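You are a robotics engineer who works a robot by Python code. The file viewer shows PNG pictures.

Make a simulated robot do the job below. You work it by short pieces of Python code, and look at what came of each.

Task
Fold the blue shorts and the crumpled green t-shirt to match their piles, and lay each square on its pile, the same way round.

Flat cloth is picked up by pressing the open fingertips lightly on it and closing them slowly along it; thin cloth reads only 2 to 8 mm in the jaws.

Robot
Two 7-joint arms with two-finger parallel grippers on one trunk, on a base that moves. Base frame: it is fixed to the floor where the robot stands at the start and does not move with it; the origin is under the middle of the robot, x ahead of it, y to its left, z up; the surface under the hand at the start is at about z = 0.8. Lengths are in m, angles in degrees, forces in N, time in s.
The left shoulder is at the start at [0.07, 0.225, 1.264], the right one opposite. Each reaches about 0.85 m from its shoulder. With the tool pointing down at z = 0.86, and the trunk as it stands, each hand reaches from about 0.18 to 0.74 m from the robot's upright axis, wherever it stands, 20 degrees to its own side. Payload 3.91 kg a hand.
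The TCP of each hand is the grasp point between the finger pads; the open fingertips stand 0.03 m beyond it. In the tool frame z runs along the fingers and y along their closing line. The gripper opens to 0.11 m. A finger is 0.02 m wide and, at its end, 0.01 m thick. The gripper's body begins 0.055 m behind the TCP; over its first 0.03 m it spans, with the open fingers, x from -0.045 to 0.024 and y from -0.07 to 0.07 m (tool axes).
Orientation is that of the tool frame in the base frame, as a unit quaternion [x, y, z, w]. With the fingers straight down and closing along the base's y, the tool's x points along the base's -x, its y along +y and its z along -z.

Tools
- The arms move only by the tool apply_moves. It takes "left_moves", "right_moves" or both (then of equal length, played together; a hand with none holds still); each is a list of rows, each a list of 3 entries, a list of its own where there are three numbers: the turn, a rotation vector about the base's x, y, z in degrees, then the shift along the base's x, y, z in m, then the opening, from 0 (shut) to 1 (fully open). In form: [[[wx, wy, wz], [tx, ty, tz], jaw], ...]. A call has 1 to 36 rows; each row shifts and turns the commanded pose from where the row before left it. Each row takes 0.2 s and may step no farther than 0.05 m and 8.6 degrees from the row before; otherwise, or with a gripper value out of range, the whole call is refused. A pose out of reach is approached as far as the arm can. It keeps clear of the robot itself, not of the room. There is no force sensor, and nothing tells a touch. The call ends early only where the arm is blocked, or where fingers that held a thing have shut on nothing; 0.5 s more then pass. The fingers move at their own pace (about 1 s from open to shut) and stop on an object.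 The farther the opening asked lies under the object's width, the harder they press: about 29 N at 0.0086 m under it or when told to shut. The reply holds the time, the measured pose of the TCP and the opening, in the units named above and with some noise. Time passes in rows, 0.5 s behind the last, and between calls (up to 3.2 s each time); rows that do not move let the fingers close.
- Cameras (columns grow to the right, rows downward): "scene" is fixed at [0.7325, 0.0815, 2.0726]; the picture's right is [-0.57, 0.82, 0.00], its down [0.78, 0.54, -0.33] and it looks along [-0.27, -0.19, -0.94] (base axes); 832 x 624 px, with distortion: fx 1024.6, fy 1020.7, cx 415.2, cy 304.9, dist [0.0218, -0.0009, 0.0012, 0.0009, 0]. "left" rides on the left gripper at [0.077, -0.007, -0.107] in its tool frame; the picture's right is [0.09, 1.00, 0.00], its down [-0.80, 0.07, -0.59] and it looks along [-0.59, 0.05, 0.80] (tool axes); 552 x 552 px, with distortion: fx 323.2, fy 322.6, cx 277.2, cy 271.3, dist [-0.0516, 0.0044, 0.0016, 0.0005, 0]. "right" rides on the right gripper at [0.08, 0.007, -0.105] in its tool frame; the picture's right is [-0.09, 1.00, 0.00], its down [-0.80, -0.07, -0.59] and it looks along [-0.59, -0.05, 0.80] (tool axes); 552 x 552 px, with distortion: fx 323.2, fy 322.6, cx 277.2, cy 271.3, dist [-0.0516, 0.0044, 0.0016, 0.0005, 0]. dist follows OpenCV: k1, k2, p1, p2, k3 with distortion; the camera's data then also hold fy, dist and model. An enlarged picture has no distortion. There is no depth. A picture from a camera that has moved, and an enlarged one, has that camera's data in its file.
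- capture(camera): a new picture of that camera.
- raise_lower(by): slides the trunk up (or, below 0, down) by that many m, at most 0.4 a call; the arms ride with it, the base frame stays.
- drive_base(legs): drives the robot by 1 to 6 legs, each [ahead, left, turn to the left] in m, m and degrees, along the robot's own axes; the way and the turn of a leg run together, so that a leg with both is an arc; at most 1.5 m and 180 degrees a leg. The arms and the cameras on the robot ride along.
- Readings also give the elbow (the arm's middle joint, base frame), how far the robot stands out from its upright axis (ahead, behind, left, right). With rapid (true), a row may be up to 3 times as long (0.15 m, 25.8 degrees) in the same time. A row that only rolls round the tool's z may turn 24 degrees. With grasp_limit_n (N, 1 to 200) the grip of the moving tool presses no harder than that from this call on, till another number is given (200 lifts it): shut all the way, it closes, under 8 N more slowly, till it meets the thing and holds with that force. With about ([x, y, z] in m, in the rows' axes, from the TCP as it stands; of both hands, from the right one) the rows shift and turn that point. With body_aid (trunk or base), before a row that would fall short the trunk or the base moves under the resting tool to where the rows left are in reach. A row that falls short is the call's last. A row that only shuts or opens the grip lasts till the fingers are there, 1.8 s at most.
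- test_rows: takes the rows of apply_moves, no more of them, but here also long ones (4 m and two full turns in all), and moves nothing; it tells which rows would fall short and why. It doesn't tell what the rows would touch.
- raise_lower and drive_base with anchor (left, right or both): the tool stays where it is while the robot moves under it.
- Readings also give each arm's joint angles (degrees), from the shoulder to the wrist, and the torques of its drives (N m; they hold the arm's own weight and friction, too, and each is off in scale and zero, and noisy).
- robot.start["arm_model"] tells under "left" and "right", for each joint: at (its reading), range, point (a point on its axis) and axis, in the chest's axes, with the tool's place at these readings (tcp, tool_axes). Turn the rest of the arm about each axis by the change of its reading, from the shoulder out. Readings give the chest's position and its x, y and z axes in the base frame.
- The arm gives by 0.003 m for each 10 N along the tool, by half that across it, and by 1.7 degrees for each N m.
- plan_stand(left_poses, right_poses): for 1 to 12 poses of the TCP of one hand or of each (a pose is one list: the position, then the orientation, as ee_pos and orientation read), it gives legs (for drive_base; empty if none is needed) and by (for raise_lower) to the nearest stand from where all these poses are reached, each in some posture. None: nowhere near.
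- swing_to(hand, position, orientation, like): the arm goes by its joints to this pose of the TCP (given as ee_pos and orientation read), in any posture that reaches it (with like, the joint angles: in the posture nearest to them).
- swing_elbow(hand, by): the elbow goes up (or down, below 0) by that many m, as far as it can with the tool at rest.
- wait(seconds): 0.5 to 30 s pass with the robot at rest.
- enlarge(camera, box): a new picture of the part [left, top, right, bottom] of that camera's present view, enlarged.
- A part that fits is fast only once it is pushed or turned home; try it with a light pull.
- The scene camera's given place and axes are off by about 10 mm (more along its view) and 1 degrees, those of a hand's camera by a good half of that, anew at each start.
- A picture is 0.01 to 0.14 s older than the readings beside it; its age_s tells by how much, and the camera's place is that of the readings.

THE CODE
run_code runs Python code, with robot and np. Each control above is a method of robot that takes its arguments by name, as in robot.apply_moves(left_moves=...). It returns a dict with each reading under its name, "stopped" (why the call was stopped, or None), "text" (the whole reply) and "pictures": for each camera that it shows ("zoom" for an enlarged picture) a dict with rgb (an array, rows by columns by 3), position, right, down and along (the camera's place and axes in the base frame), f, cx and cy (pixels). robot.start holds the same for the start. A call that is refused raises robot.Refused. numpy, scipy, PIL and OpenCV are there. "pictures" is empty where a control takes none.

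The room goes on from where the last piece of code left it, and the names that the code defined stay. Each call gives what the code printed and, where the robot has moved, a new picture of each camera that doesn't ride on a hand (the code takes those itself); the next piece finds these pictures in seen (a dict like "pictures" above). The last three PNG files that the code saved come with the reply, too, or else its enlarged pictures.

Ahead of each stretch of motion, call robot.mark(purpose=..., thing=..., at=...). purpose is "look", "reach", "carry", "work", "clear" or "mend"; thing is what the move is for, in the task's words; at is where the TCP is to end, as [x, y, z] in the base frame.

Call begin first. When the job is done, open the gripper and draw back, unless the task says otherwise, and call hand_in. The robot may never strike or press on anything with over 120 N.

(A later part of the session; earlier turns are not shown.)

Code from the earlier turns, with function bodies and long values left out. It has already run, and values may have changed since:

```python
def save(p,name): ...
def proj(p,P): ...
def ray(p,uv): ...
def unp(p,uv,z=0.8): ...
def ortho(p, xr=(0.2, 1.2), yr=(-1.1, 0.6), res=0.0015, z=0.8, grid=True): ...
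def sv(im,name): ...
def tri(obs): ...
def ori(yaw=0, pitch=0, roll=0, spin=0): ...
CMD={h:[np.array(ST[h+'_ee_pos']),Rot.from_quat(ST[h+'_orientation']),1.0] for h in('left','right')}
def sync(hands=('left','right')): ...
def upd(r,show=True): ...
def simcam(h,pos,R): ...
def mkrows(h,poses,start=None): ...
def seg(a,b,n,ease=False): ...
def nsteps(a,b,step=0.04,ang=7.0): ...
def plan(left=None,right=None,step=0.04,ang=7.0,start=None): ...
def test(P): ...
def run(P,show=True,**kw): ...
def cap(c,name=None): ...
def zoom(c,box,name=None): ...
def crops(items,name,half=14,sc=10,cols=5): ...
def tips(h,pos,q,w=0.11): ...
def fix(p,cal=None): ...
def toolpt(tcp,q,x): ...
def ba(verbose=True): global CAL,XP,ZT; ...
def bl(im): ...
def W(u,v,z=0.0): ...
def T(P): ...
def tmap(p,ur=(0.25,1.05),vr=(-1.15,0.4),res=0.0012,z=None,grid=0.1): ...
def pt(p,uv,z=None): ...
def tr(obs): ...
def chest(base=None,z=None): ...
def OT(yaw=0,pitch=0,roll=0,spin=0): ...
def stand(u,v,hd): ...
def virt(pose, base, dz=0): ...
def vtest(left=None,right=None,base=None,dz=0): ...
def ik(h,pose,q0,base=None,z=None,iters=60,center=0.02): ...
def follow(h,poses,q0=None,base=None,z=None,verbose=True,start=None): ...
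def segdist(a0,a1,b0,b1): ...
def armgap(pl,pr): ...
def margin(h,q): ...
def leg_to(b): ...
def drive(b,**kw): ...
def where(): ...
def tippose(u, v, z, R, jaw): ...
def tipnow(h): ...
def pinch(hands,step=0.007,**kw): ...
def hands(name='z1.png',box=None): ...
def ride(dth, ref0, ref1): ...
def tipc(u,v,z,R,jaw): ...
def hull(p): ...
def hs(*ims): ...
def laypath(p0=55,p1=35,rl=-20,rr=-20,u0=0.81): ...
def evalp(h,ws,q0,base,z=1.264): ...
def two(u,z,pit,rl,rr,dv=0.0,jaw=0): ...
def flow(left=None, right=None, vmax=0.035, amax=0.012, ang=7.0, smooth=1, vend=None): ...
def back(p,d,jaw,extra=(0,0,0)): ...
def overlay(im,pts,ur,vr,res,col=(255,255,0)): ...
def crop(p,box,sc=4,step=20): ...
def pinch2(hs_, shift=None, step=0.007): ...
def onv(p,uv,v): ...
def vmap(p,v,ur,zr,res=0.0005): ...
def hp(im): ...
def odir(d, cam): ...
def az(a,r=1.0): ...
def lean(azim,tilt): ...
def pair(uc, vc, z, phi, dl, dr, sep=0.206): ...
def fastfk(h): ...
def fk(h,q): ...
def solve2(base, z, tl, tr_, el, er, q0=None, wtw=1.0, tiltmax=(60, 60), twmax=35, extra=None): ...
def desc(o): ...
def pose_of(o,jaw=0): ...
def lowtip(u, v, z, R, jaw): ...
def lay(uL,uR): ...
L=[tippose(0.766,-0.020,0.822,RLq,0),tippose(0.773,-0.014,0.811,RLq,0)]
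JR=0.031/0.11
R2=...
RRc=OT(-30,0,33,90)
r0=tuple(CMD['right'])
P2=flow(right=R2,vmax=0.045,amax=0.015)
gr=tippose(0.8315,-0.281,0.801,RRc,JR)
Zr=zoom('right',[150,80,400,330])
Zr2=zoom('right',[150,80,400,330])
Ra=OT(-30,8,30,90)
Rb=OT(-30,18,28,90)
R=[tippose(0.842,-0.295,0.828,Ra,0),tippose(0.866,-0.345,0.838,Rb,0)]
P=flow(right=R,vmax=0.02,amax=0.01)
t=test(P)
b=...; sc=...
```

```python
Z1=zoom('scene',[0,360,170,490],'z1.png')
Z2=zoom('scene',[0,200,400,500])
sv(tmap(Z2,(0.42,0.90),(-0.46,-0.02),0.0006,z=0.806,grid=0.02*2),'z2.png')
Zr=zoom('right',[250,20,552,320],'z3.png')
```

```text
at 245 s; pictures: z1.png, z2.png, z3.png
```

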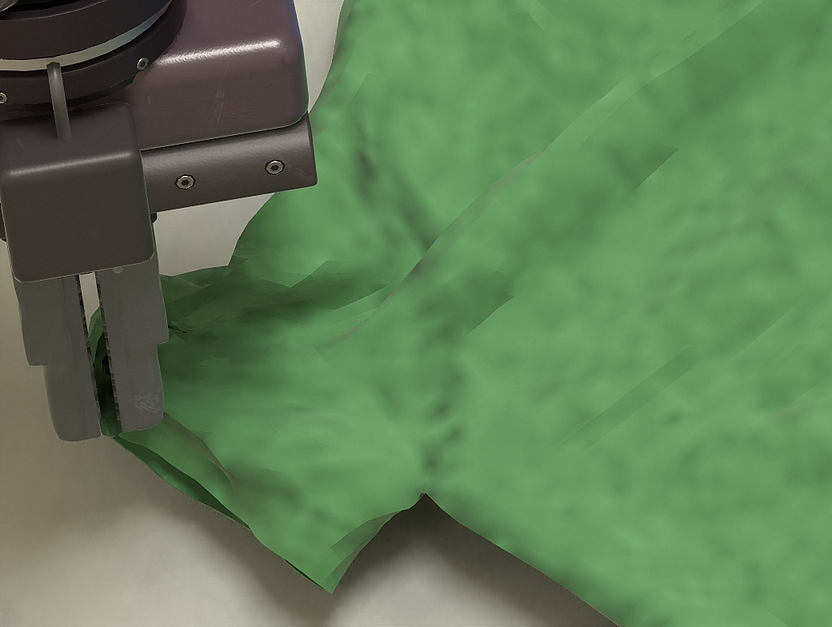

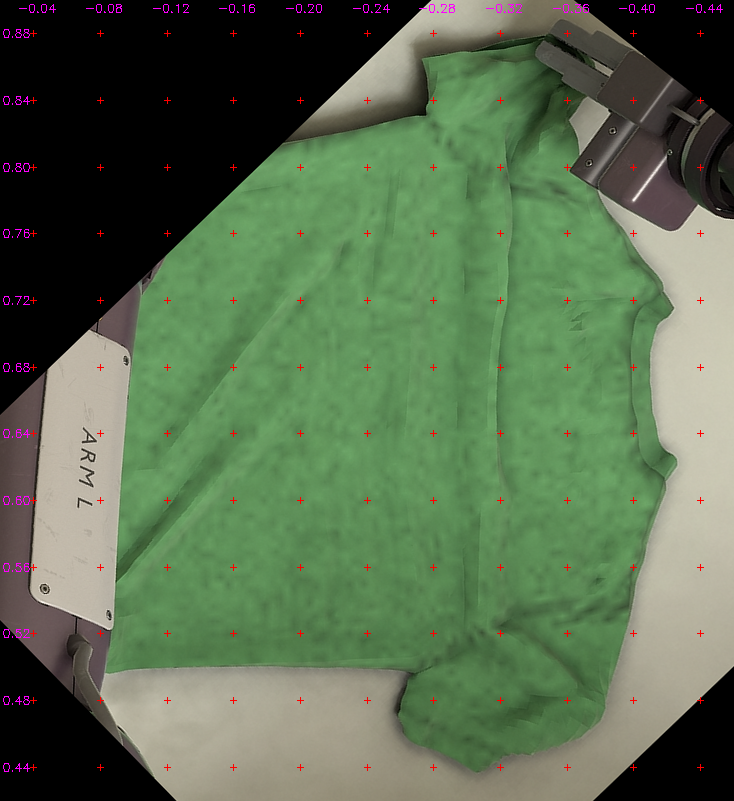

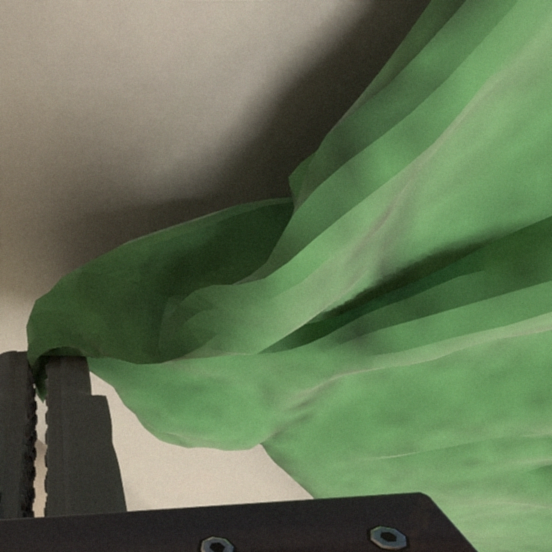

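```python
L=[tipc(0.774,-0.018,0.842,OT(0,4,-12,-90),0),tipc(0.742,-0.019,0.862,OT(0,14,-12,-90),0),tipc(0.706,-0.020,0.846,OT(0,24,-12,-90),0),tipc(0.690,-0.021,0.820,OT(0,30,-12,-90),0)]
R=[tipc(0.842,-0.337,0.897,OT(-22,20,26,90),0),tipc(0.755,-0.337,0.936,OT(-10,24,22,90),0),tipc(0.660,-0.339,0.890,OT(2,28,18,90),0),tipc(0.622,-0.340,0.824,OT(8,30,15,90),0)]
fl=follow('left',L); fr=follow('right',R); print([round(armgap(x[1],y[1]),3) for x,y in zip(fl,fr)])
print(hull(L[-1]).min(0),hull(R[-1]).min(0))
P=flow(left=L,right=R,vmax=0.028,amax=0.01,vend=0.007); t=test(P); print(len(P['left']))
if 'every row' in t['text']:
    robot.mark(purpose='work',thing='green t-shirt',at=R[-1][0].tolist())
    run(P); where()
    a,b=hands('z1.png')
    sc=cap('scene'); sv(tmap(sc,(0.33,0.97),(-0.60,0.15),0.001,grid=0.1),'z2.png')
```

```text
left [ 0.77 -0.01  0.87] err 0.000 0.0 worst 0.000 [  89.   34. -122.   57.  -52.   25.   31.] elb [0.49 0.08 1.25] j5 [0.74 0.02 1.13]
   left [ 0.73 -0.01  0.89] err 0.000 0.0 worst 0.000 [  93.   50. -118.   83.  -46.    7.   33.] elb [0.44 0.15 1.26] j5 [0.67 0.03 1.14]
   left [ 0.69 -0.01  0.87] err 0.000 0.0 worst 0.000 [  89.   62. -119.   98.  -34.   -8.   30.] elb [0.39 0.19 1.25] j5 [0.59 0.05 1.11]
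   left [ 0.68 -0.01  0.85] err 0.000 0.0 worst 0.000 [  83.   65. -121.  102.  -21.  -14.   24.] elb [0.37 0.19 1.24] j5 [0.56 0.06 1.07]
   right [ 0.83 -0.35  0.92] err 0.000 0.0 worst 0.000 [  89.   21. -114.   70.  -36.   -3.   70.] elb [ 0.52 -0.61  1.25] j5 [ 0.71 -0.43  1.15]
   right [ 0.74 -0.35  0.96] err 0.000 0.0 worst 0.000 [  97.   32. -114.   96.  -41.  -12.   67.] elb [ 0.5  -0.66  1.29] j5 [ 0.64 -0.43  1.19]
   right [ 0.65 -0.35  0.92] err 0.000 0.0 worst 0.000 [  93.   38. -120.  112.  -34.  -25.   57.] elb [ 0.48 -0.69  1.27] j5 [ 0.56 -0.45  1.14]
   right [ 0.61 -0.35  0.85] err 0.000 0.0 worst 0.000 [  85.   37. -125.  112.  -22.  -33.   45.] elb [ 0.48 -0.69  1.23] j5 [ 0.53 -0.46  1.07]
[np.float64(0.343), np.float64(0.341), np.float64(0.341), np.float64(0.342)]
[ 0.55029958 -0.04734415  0.85268219] [ 0.48118992 -0.49086583  0.85472443]
every row is in reach
16
t 248.6 stopped None base [0.1079, -0.3236, -9.6] chest [0.1125, -0.3229, 1.2648]
  left [0.6637, -0.1286, 0.8451] [0.752, 0.598, 0.089, 0.263] w 0.0034 q [84.0, 65.5, -122.0, 102.3, -20.8, -14.3, 23.6] elb [0.393, 0.127, 1.24]
  right [0.5409, -0.4465, 0.8495] [0.692, -0.663, 0.095, -0.269] w 0.0034 q [85.9, 35.6, -126.4, 112.2, -22.2, -33.6, 46.2] elb [0.362, -0.757, 1.235]
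left [ 0.6759 -0.0148  0.8451] cmd [ 0.6753 -0.0148  0.8454] w 0.0034 elb [0.37 0.19 1.24] tq [11.56, 1.24, 7.83, 0.15, 0.96, -0.32, -0.02]
right [ 0.6085 -0.3489  0.8495] cmd [ 0.6087 -0.3497  0.8491] w 0.0034 elb [ 0.48 -0.69  1.24] tq [12.62, 1.62, 6.78, 2.03, 0.44, -0.44, 0.08]
at 250 s; pictures: scene, z1.png, z2.png
```

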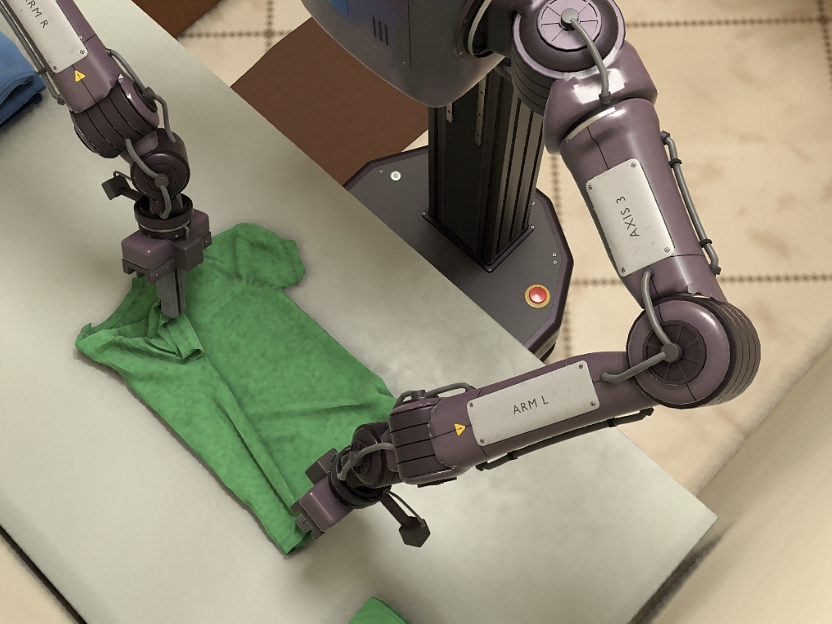

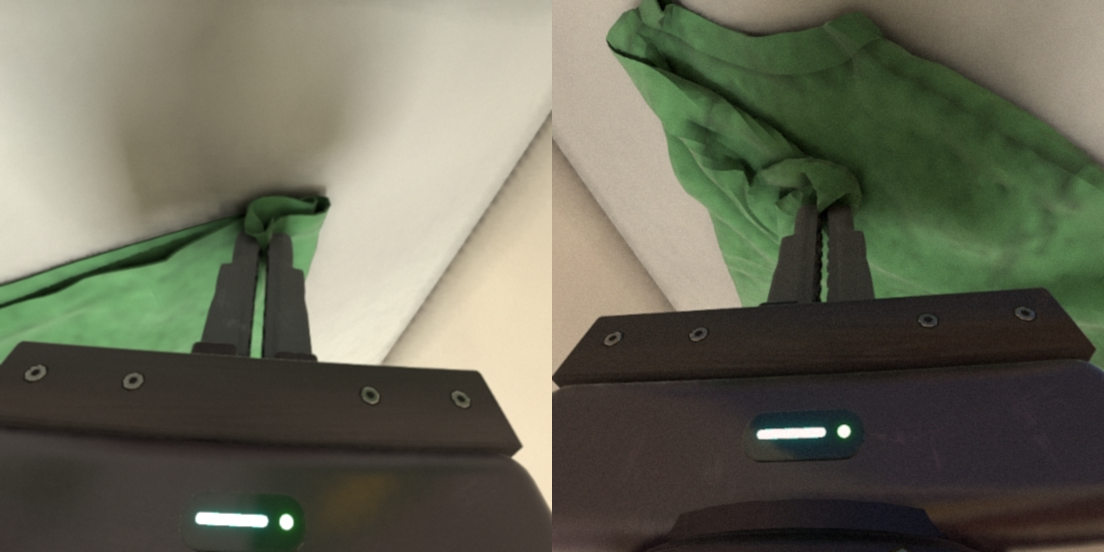

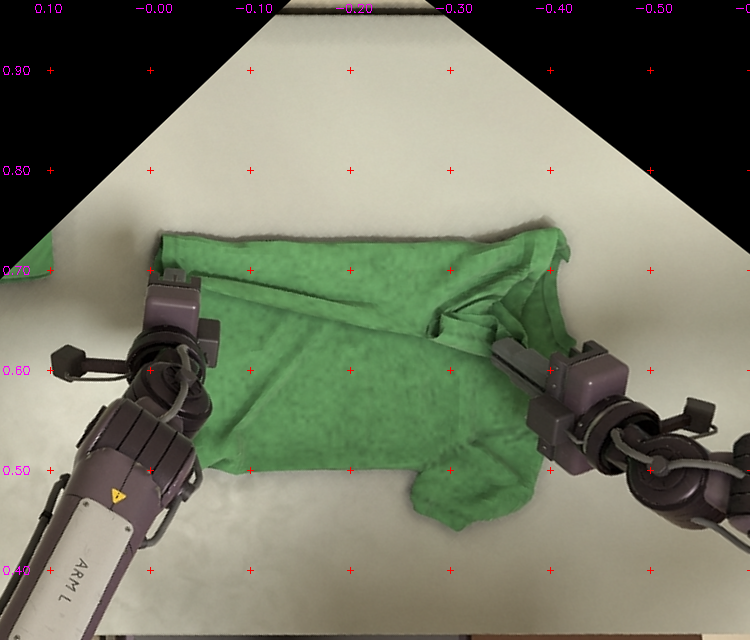

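```python
Z1=zoom('scene',[50,270,250,420],'z1.png')
Z2=zoom('scene',[40,200,520,560])
sv(tmap(Z2,(0.42,0.80),(-0.46,0.03),0.0005,z=0.808,grid=0.04),'z2.png')
```

```text
at 251 s; pictures: z1.png, z2.png
```

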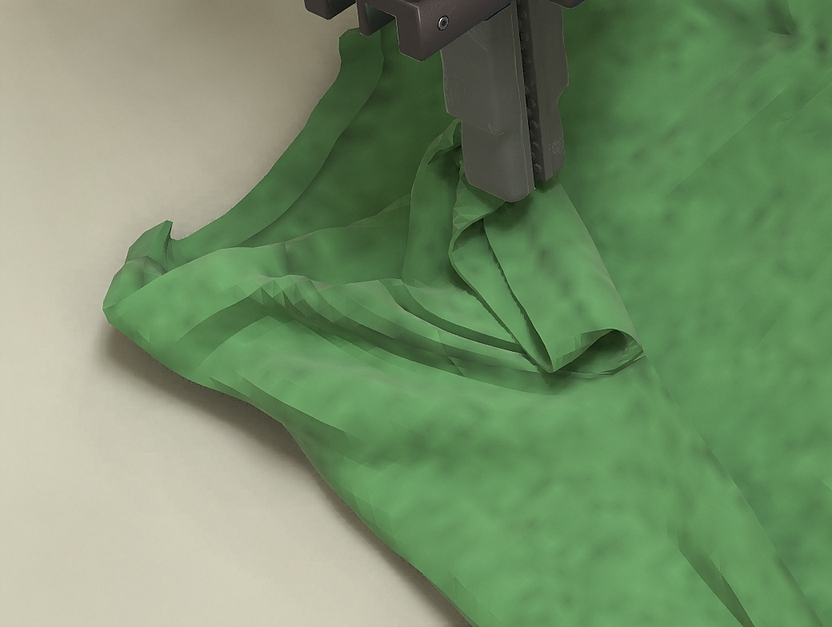

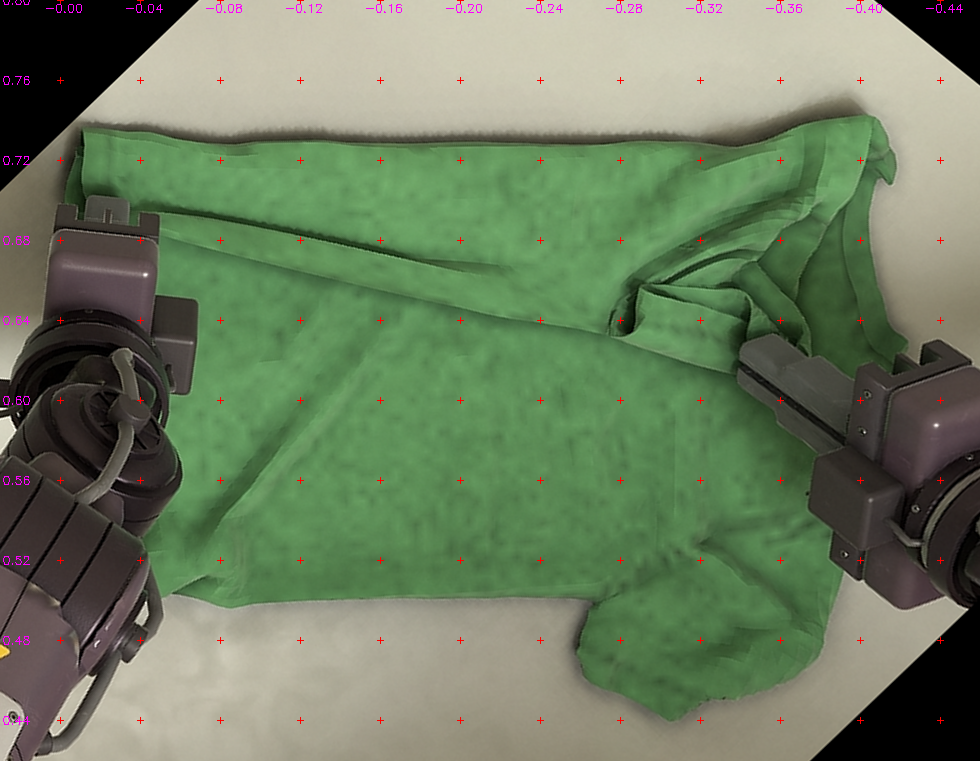

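```python
R=[tipc(0.655,-0.335,0.865,OT(8,20,18,90),0),tipc(0.712,-0.303,0.918,OT(15,0,28,90),0)]
fr=follow('right',R); fl=follow('left',[tuple(CMD['left'])]); print([round(armgap(fl[0][1],y[1]),3) for y in fr])
P=flow(right=R,vmax=0.025,amax=0.01); t=test(P)
if 'every row' in t['text']:
    robot.mark(purpose='work',thing='green t-shirt',at=R[-1][0].tolist())
    run(P); where()
    a,b=hands('z1.png')
    Z1=zoom('scene',[50,290,250,440],'z2.png')
```

```text
right [ 0.65 -0.35  0.89] err 0.000 0.0 worst 0.000 [  91.   35. -119.  105.  -36.  -13.   53.] elb [ 0.49 -0.68  1.26] j5 [ 0.59 -0.45  1.13]
   right [ 0.72 -0.32  0.94] err 0.000 0.0 worst 0.000 [  94.   20. -114.   71.  -50.   32.   45.] elb [ 0.52 -0.6   1.28] j5 [ 0.71 -0.42  1.18]
   left [ 0.68 -0.01  0.85] err 0.000 0.0 worst 0.000 [  83.   65. -121.  102.  -22.  -14.   24.] elb [0.37 0.19 1.24] j5 [0.56 0.06 1.07]
[np.float64(0.335), np.float64(0.32)]
every row is in reach
t 253.2 stopped None base [0.1079, -0.3236, -9.6] chest [0.1132, -0.3228, 1.2648]
  left [0.6642, -0.1287, 0.8459] [0.752, 0.598, 0.09, 0.262] w 0.0034 q [84.1, 65.6, -121.9, 102.5, -20.9, -14.4, 23.7] elb [0.393, 0.127, 1.24]
  right [0.6516, -0.4327, 0.9448] [0.717, -0.654, -0.178, -0.165] w 0.0034 q [95.2, 20.3, -115.5, 73.3, -47.5, 31.7, 47.3] elb [0.409, -0.689, 1.282]
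left [ 0.6764 -0.0148  0.8459] cmd [ 0.6753 -0.0148  0.8454] w 0.0034 elb [0.37 0.19 1.24] tq [12.17, 0.7, 7.65, 0.88, 1.13, 0.03, -0.03]
right [ 0.7153 -0.3166  0.9448] cmd [ 0.7156 -0.3166  0.9445] w 0.0034 elb [ 0.52 -0.61  1.28] tq [18.27, 0.07, 7.58, -1.66, 0.46, 0.3, 0.09]
at 254 s; pictures: scene, z1.png, z2.png
```

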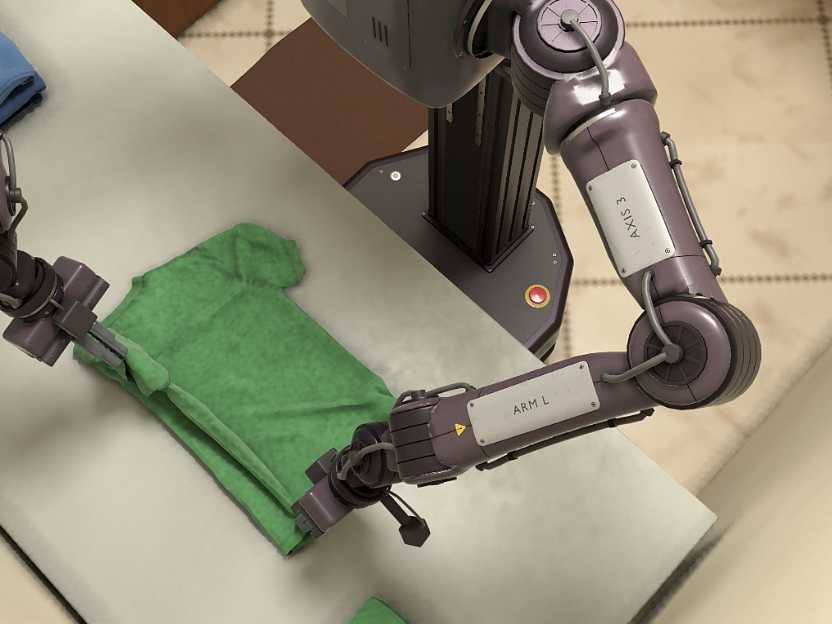

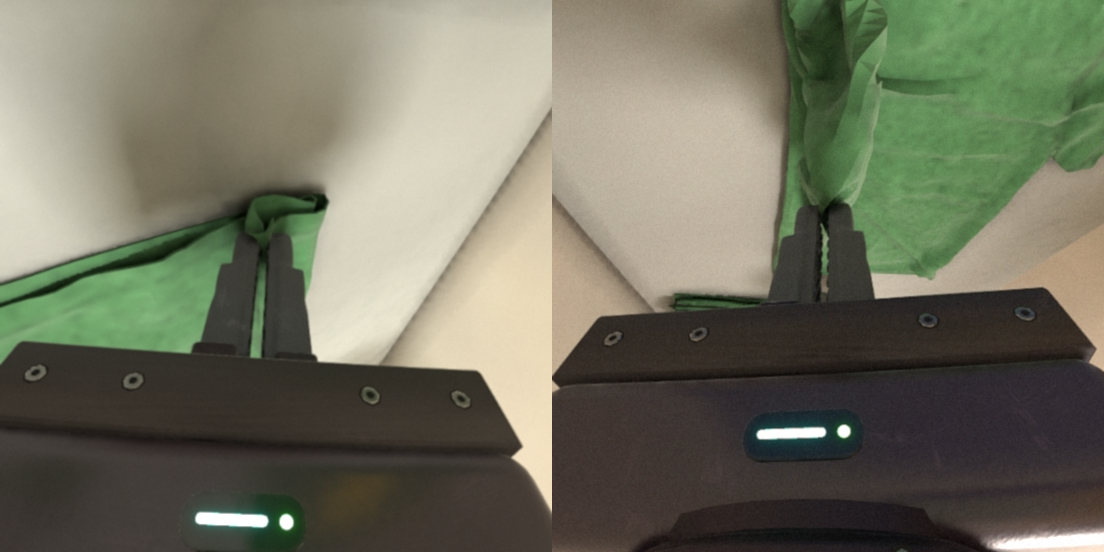

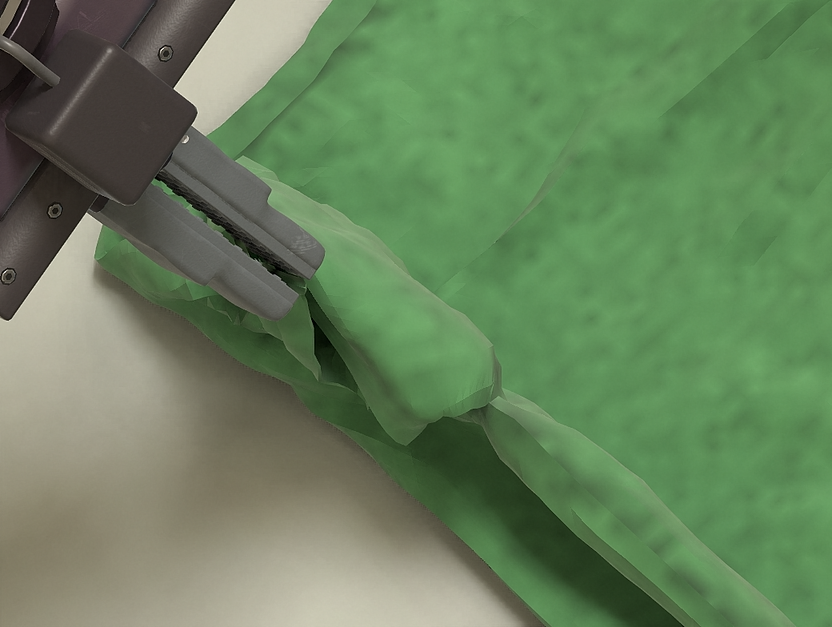

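```python
R=[tipc(0.748,-0.308,0.944,OT(20,-4,28,90),0),tipc(0.705,-0.322,0.915,OT(22,-2,28,90),0),tipc(0.662,-0.334,0.862,OT(25,2,26,90),0),tipc(0.642,-0.330,0.826,OT(28,8,24,90),0)]
fr=follow('right',R); print([round(armgap(fl[0][1],y[1]),3) for y in fr])
P=flow(right=R[:1],vmax=0.02,amax=0.012)
keep=list(CMD['right']); CMD['right']=list(R[0]); P2=flow(right=R[1:],vmax=0.025,amax=0.012,vend=0.007); CMD['right']=keep
P={'right':P['right']+P2['right']}; t=test(P)
if 'every row' in t['text']:
    robot.mark(purpose='work',thing='green t-shirt',at=R[-1][0].tolist())
    run(P); where()
    a,b=hands('z1.png')
    Z1=zoom('scene',[50,270,250,420],'z2.png')
    Z2=zoom('scene',[40,200,520,560])
    sv(tmap(Z2,(0.42,0.80),(-0.46,0.03),0.0005,z=0.808,grid=0.04),'z3.png')
```

```text
right [ 0.75 -0.32  0.97] err 0.000 0.0 worst 0.000 [  97.    7. -124.   50.  -53.   52.   37.] elb [ 0.53 -0.54  1.29] j5 [ 0.76 -0.39  1.2 ]
   right [ 0.71 -0.33  0.94] err 0.000 0.0 worst 0.000 [  95.   18. -118.   67.  -52.   39.   37.] elb [ 0.52 -0.6   1.28] j5 [ 0.72 -0.42  1.18]
   right [ 0.67 -0.35  0.89] err 0.000 0.0 worst 0.000 [  91.   25. -118.   80.  -46.   26.   35.] elb [ 0.51 -0.63  1.26] j5 [ 0.68 -0.44  1.13]
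   right [ 0.64 -0.34  0.85] err 0.000 0.0 worst 0.000 [  87.   28. -119.   86.  -40.   16.   32.] elb [ 0.51 -0.64  1.24] j5 [ 0.65 -0.44  1.1 ]
[np.float64(0.34), np.float64(0.336), np.float64(0.334), np.float64(0.329)]
every row is in reach
t 256.9 stopped None base [0.1079, -0.3236, -9.6] chest [0.113, -0.3228, 1.2649]
  left [0.6643, -0.1285, 0.8456] [0.752, 0.598, 0.089, 0.263] w 0.0034 q [84.1, 65.5, -121.9, 102.3, -20.9, -14.3, 23.6] elb [0.393, 0.127, 1.24]
  right [0.5776, -0.4462, 0.8524] [0.799, -0.56, -0.129, -0.178] w 0.0034 q [88.9, 27.2, -122.0, 87.4, -37.3, 16.2, 34.2] elb [0.39, -0.722, 1.249]
left [ 0.6765 -0.0146  0.8456] cmd [ 0.6753 -0.0148  0.8454] w 0.0034 elb [0.37 0.19 1.24] tq [11.45, 0.74, 8.14, 0.57, 1.06, -0.13, -0.01]
right [ 0.6446 -0.3424  0.8524] cmd [ 0.6444 -0.3426  0.8531] w 0.0034 elb [ 0.51 -0.65  1.25] tq [15.86, 0.86, 7.73, 0.38, 0.59, 0.0, 0.05]
at 257 s; pictures: scene, z1.png, z2.png, z3.png
```

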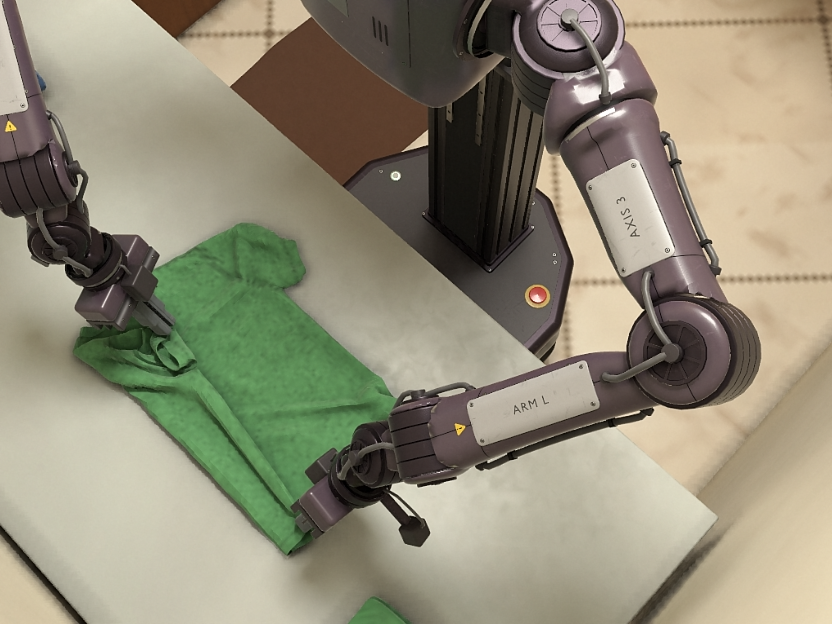

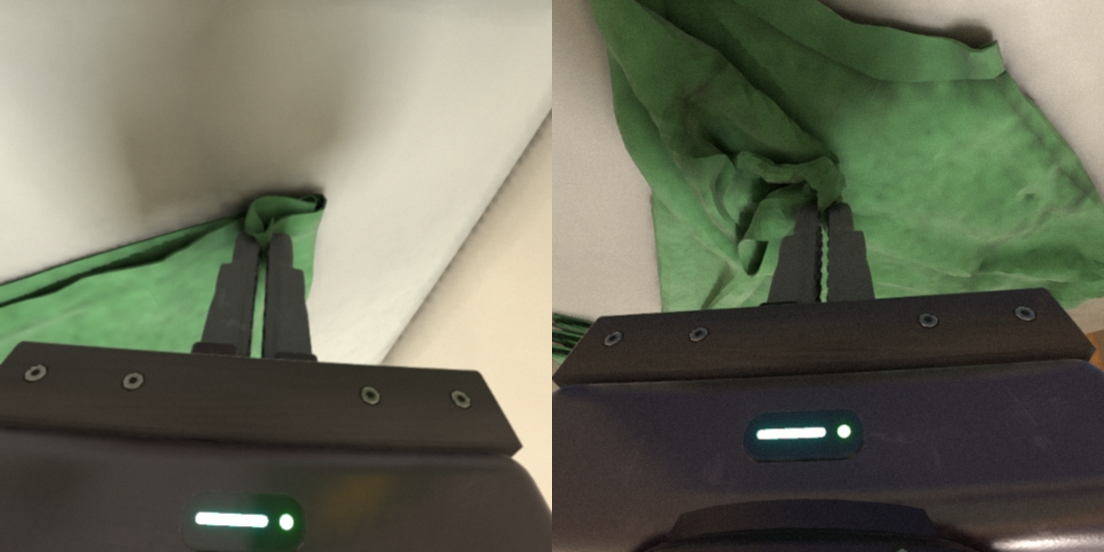

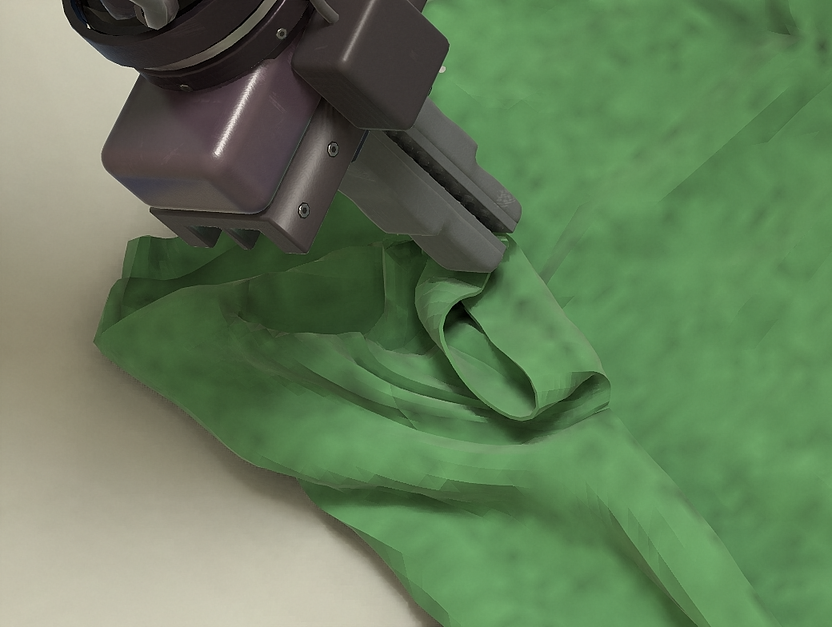

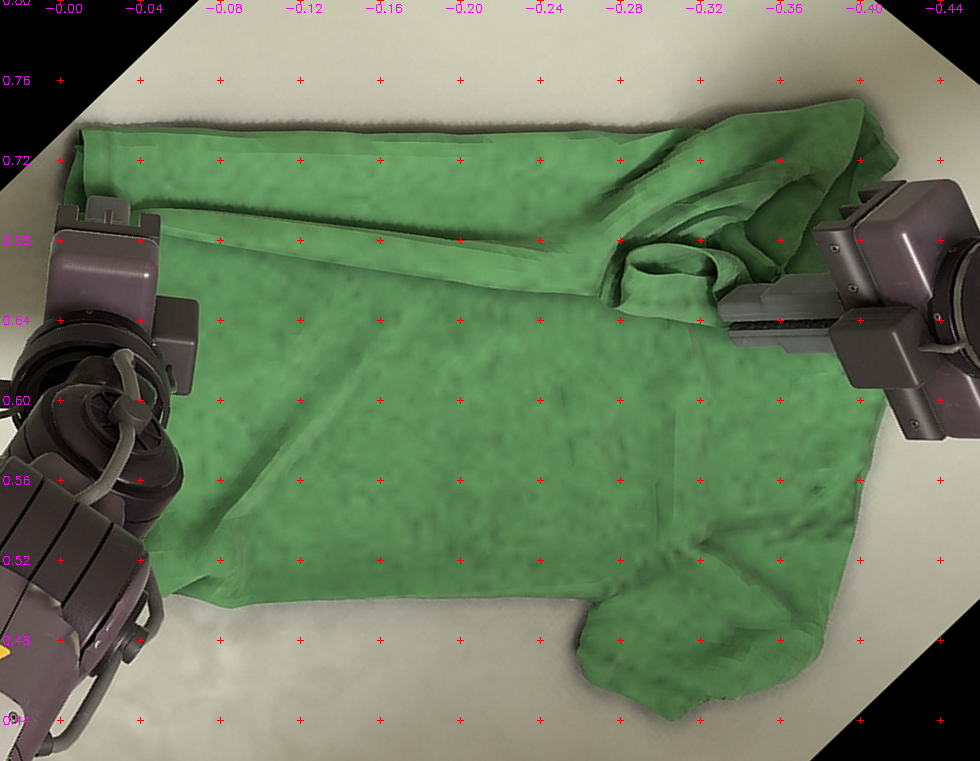

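```python
R=[tipc(0.622,-0.318,0.830,OT(32,14,18,90),0),tipc(0.604,-0.304,0.818,OT(35,22,10,90),0)]
L=[tipc(0.688,-0.021,0.819,OT(0,30,-12,-90),0),tipc(0.686,-0.021,0.816,OT(0,30,-12,-90),0)]
fr=follow('right',R); print([round(armgap(fl[0][1],y[1]),3) for y in fr])
P=flow(left=L,right=R,vmax=0.015,amax=0.01,vend=0.007); t=test(P)
if 'every row' in t['text']:
    robot.mark(purpose='work',thing='green t-shirt',at=R[-1][0].tolist())
    run(P); where()
    a,b=hands('z1.png')
    Z1=zoom('scene',[50,270,250,420],'z2.png')
    Z2=zoom('scene',[40,200,520,560])
    sv(tmap(Z2,(0.42,0.80),(-0.46,0.03),0.0005,z=0.808,grid=0.04),'z3.png')
```

```text
right [ 0.62 -0.33  0.86] err 0.000 0.0 worst 0.000 [  90.   28. -122.   96.  -36.    4.   33.] elb [ 0.5  -0.65  1.26] j5 [ 0.61 -0.43  1.1 ]
   right [ 0.6  -0.31  0.85] err 0.000 0.0 worst 0.000 [  88.   28. -124.  104.  -32.  -15.   32.] elb [ 0.51 -0.64  1.25] j5 [ 0.56 -0.41  1.09]
[np.float64(0.32), np.float64(0.31)]
every row is in reach
t 258.5 stopped None base [0.1079, -0.3236, -9.6] chest [0.1126, -0.3227, 1.2648]
  left [0.6609, -0.1276, 0.8412] [0.752, 0.598, 0.089, 0.263] w 0.0034 q [83.4, 65.6, -122.1, 102.3, -20.0, -14.6, 23.2] elb [0.392, 0.127, 1.239]
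  right [0.5365, -0.4102, 0.8455] [0.835, -0.51, 0.028, -0.205] w 0.0034 q [88.7, 27.1, -124.3, 104.9, -32.2, -15.0, 33.4] elb [0.39, -0.722, 1.248]
left [ 0.673  -0.0143  0.8412] cmd [ 0.6713 -0.0148  0.8414] w 0.0034 elb [0.36 0.19 1.24] tq [11.52, 0.6, 8.12, 0.76, 1.14, 0.08, -0.03]
right [ 0.598  -0.3138  0.8455] cmd [ 0.5979 -0.3146  0.8454] w 0.0034 elb [ 0.51 -0.65  1.25] tq [13.14, 0.9, 7.63, 0.94, 0.81, -0.07, 0.09]
at 259 s; pictures: scene, z1.png, z2.png, z3.png
```

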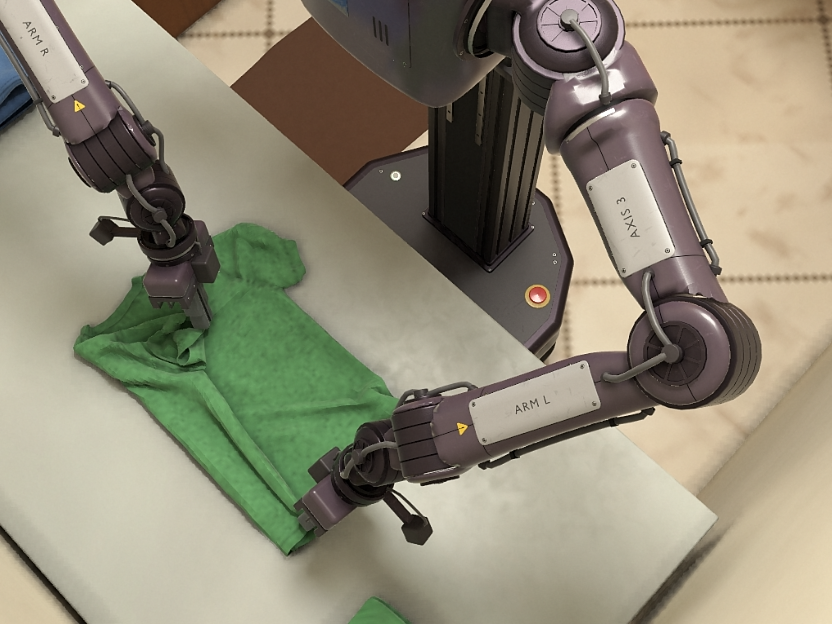

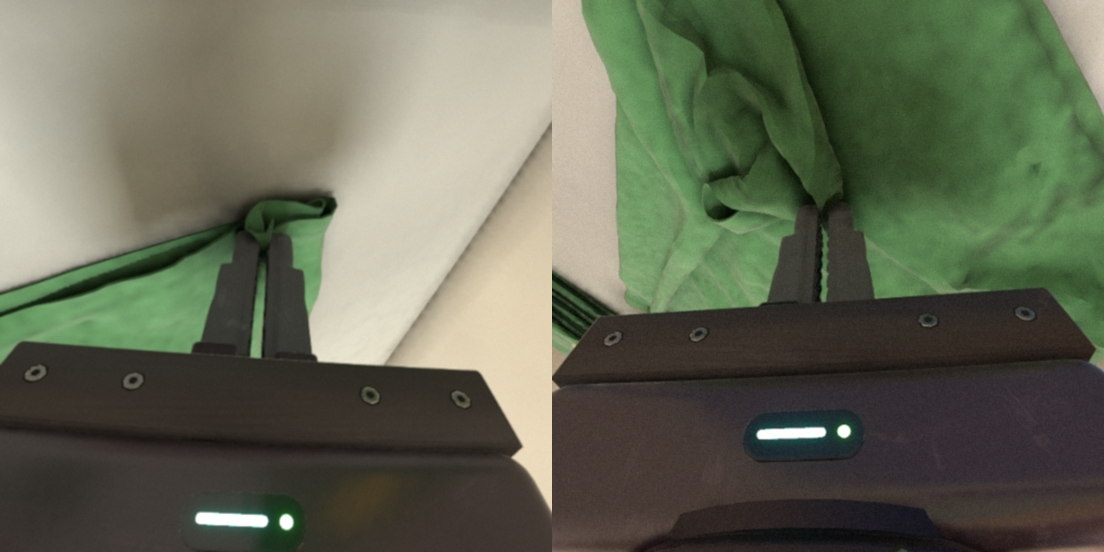

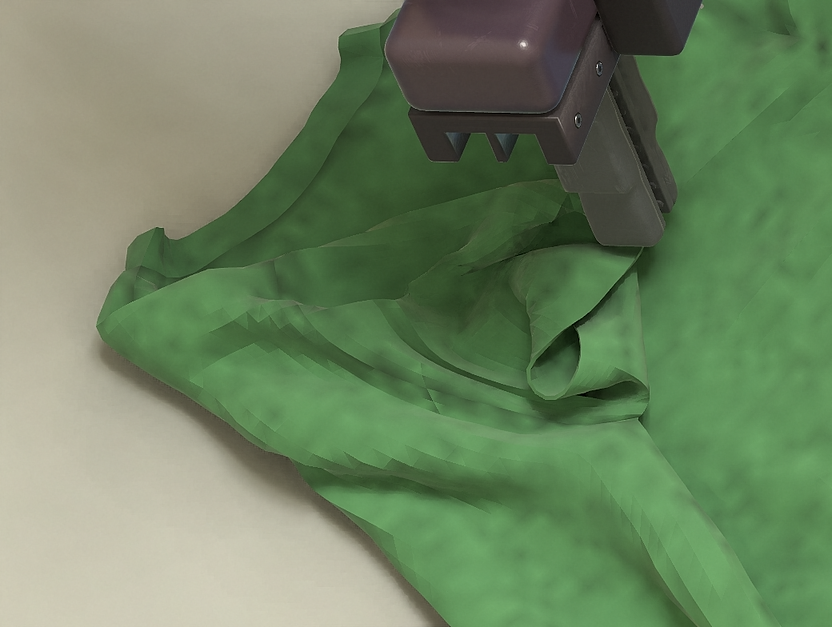

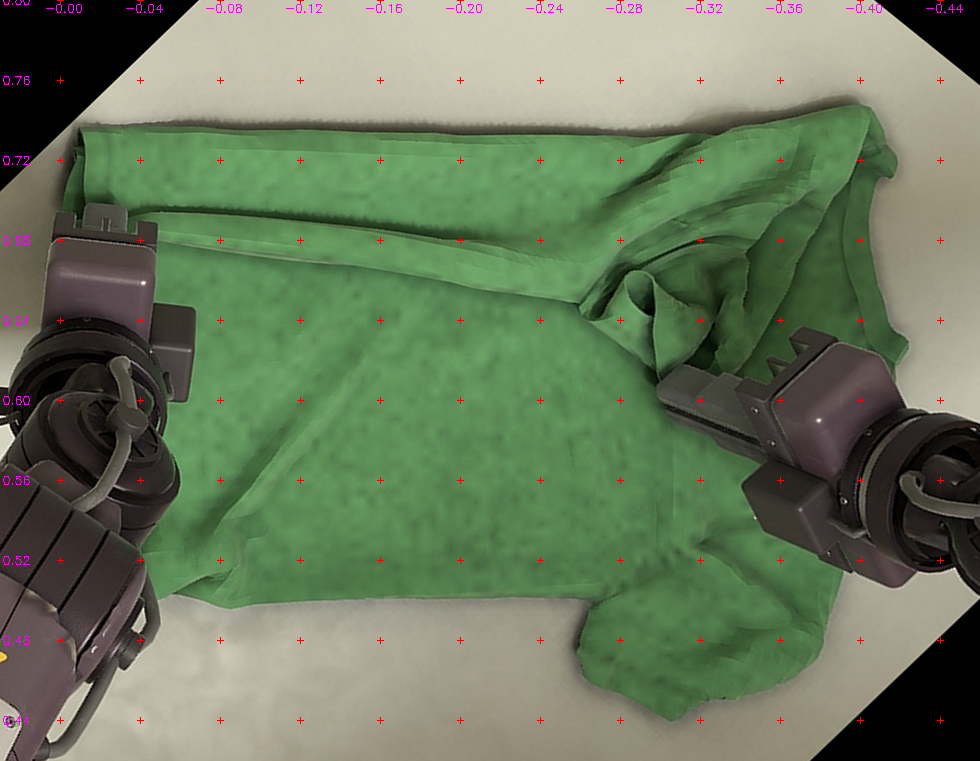

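```python
l0=tuple(CMD['left']); r0=tuple(CMD['right'])
JN=0.034/0.11
RLn=OT(0,0,-25,-90)
l0o=(l0[0]+[0,0,0.003],l0[1],0.2); r0o=(r0[0]+[0,0,0.003],r0[1],0.2)
L=[back(l0o,0.035,0.22,(-0.008,0.003,0.005)),tippose(0.60,0.0,0.885,OT(0,20,-18,-90),JN)]
R=[back(r0o,0.03,0.22,(-0.005,0,0.005)),tippose(0.575,-0.31,0.875,OT(28,14,16,90),JN)]
CMD['left']=list(l0o); CMD['right']=list(r0o)
P=flow(left=L,right=R,vmax=0.03,amax=0.012,vend=0.02)
CMD['left']=list(l0); CMD['right']=list(r0)
P={'left':[(l0[0],l0[1],0.2)]+P['left'],'right':[(r0[0],r0[1],0.2)]+P['right']}
robot.mark(purpose='clear',thing='green t-shirt',at=L[-1][0].tolist())
run(P); where()
a,b=hands('z1.png')
Z1=zoom('scene',[50,270,250,420],'z2.png')
Z2=zoom('scene',[40,200,520,560])
sv(tmap(Z2,(0.42,0.80),(-0.46,0.03),0.0005,z=0.808,grid=0.04),'z3.png')
```

```text
t 261.3 stopped None base [0.1079, -0.3236, -9.6] chest [0.1123, -0.3226, 1.2676]
  left [0.5829, -0.0989, 0.9147] [0.761, 0.607, -0.006, 0.229] w 0.0325 q [93.2, 84.0, -117.5, 117.5, -41.9, -4.3, 24.3] elb [0.31, 0.172, 1.261]
  right [0.5074, -0.4043, 0.9051] [0.808, -0.56, -0.04, -0.177] w 0.0325 q [94.9, 30.1, -119.0, 112.2, -42.6, -6.3, 47.5] elb [0.382, -0.734, 1.281]
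left [5.912e-01 8.000e-04 9.147e-01] cmd [5.893e-01 7.000e-04 9.144e-01] w 0.0325 elb [0.28 0.22 1.26] tq [8.26, -0.86, 8.2, 1.33, 0.91, 0.19, -0.08]
right [ 0.5683 -0.3129  0.9051] cmd [ 0.5681 -0.3132  0.9054] w 0.0325 elb [ 0.5  -0.66  1.28] tq [12.89, -0.41, 7.77, 0.52, 0.77, -0.19, 0.1]
at 261 s; pictures: scene, z1.png, z2.png, z3.png
```

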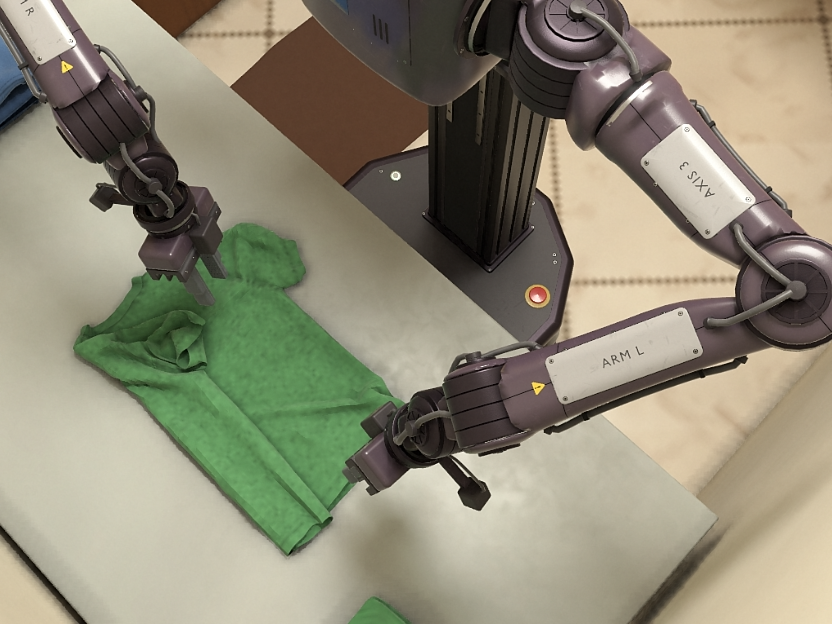

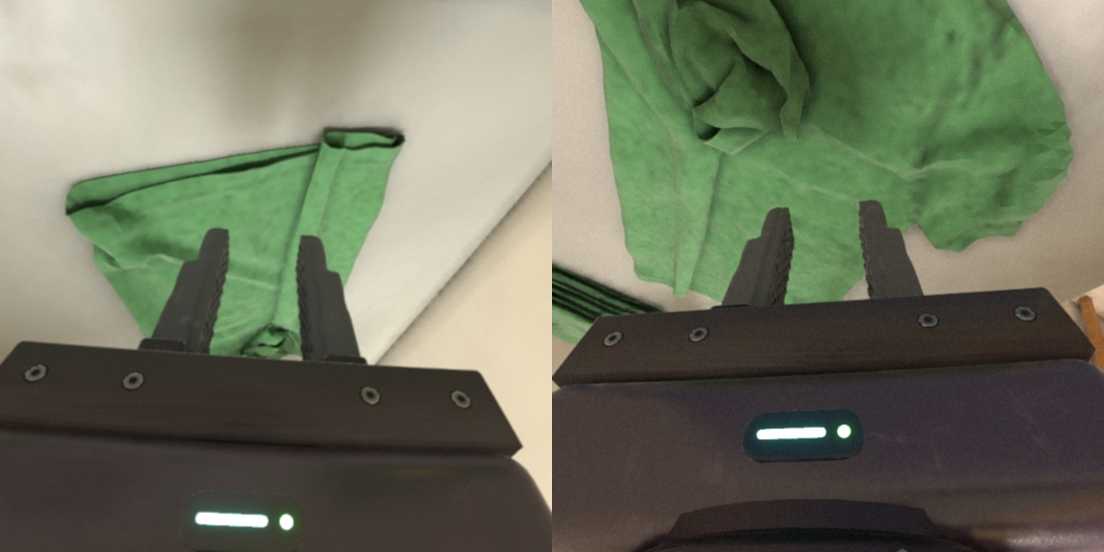

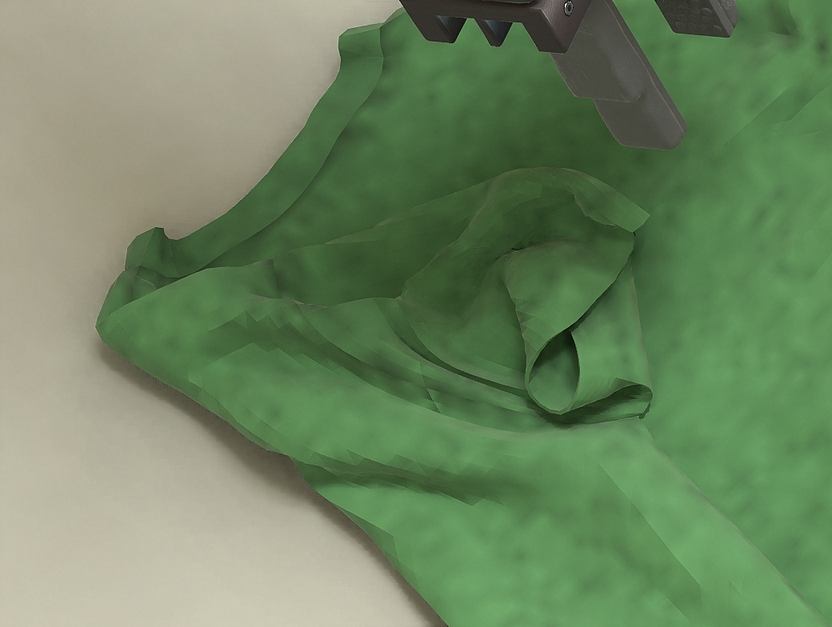

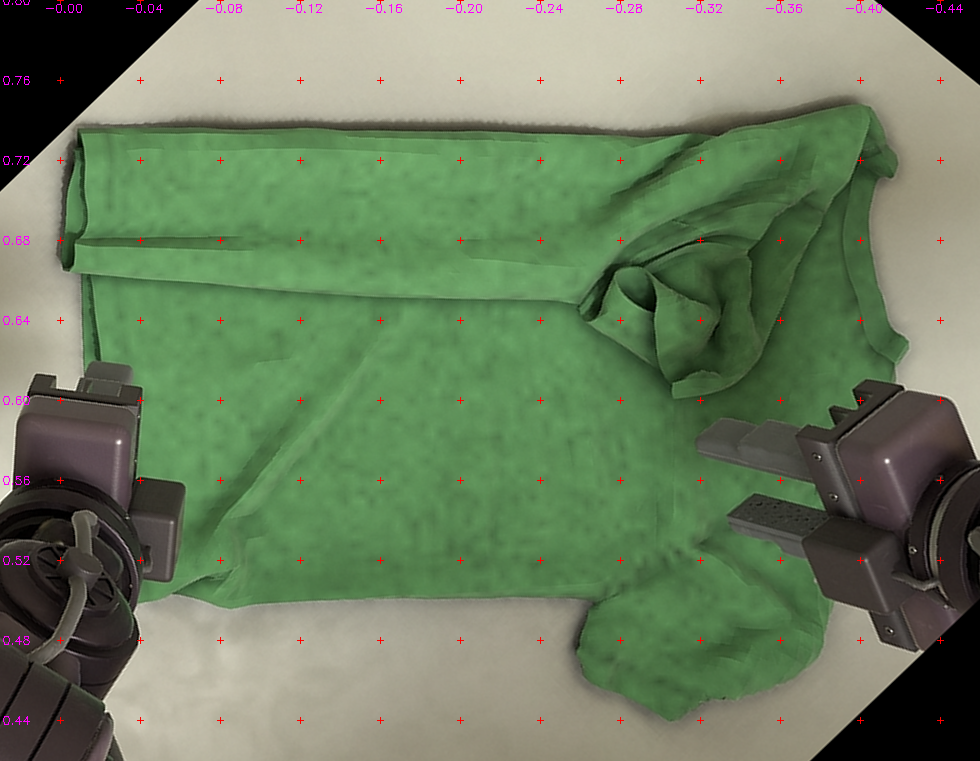

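```python
Zr=zoom('right',[90,0,290,200],'z1.png')
Z3=zoom('scene',[130,290,230,390],'z2.png')
Zl=zoom('left',[40,120,240,320],'z3.png')
```

```text
at 261 s; pictures: z1.png, z2.png, z3.png
```

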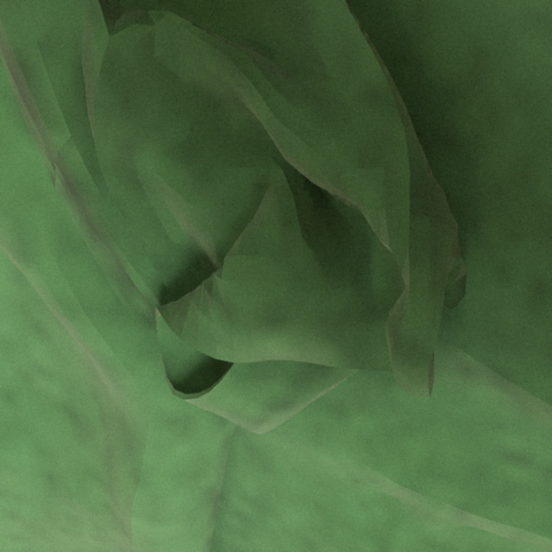

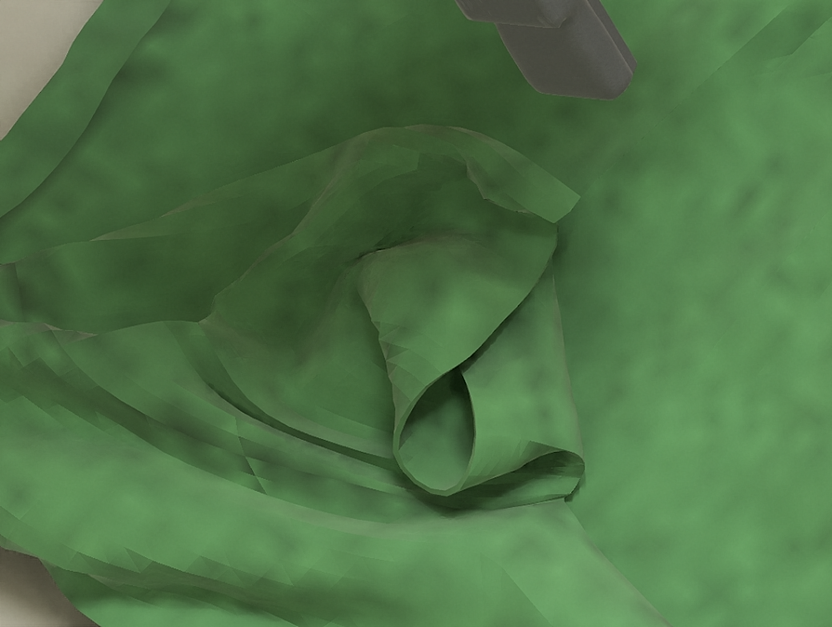

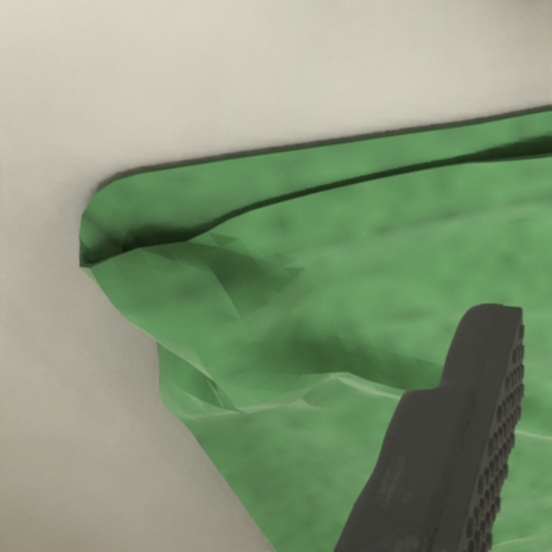

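```python
for nm,p,q in [('top corner',(579,198),(430,395)),('loop end',(447,494),(185,397)),('loop side',(398,440),(157,310)),('cross',(462,369),(233,364)),('bend',(584,465),(260,432)),('underarm',(563,501),(235,428)),('hollow',(360,258),(280,165))]:
    print(nm,tr([(Z3,p),(Zr,q)]))
print('hem near',pt(Zl,[(80,264),(82,215),(115,180),(200,235),(300,160),(160,345),(165,405)],0.805))
Z4=zoom('scene',[190,200,330,305],'z1.png')
sv(hs(tmap(Z4,(0.42,0.58),(-0.42,-0.24),0.0004,z=0.81,grid=0.02),tmap(a,(0.44,0.76),(-0.16,0.04),0.0006,z=0.805,grid=0.02*2)),'z2.png')
Zr2=zoom('right',[340,60,552,272],'z3.png')
```

```text
top corner (array([ 0.6014, -0.3001,  0.8222]), [[4.2, -3.1], [-4.0, -2.8]])
loop end (array([ 0.6599, -0.2694,  0.8243]), [[23.1, -10.4], [-19.5, -13.8]])
loop side (array([ 0.6636, -0.2873,  0.8234]), [[1.7, -0.6], [-1.5, -1.2]])
cross (array([ 0.6441, -0.2873,  0.8281]), [[3.5, -1.6], [-3.1, -2.3]])
bend (array([ 0.6395, -0.2591,  0.8135]), [[3.6, -2.0], [-2.8, -2.0]])
underarm (array([ 0.647 , -0.2564,  0.8132]), [[7.1, -3.7], [-5.6, -3.9]])
hollow (array([ 0.6432, -0.3263,  0.8158]), [[-2.7, 1.0], [2.5, 2.4]])
hem near [[ 0.4955 -0.037   0.805 ]
 [ 0.5016 -0.0232  0.805 ]
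 [ 0.5114 -0.0152  0.805 ]
 [ 0.523  -0.0334  0.805 ]
 [ 0.5502 -0.0158  0.805 ]
 [ 0.5021 -0.068   0.805 ]
 [ 0.4949 -0.0924  0.805 ]]
at 261 s; pictures: z1.png, z2.png, z3.png
```

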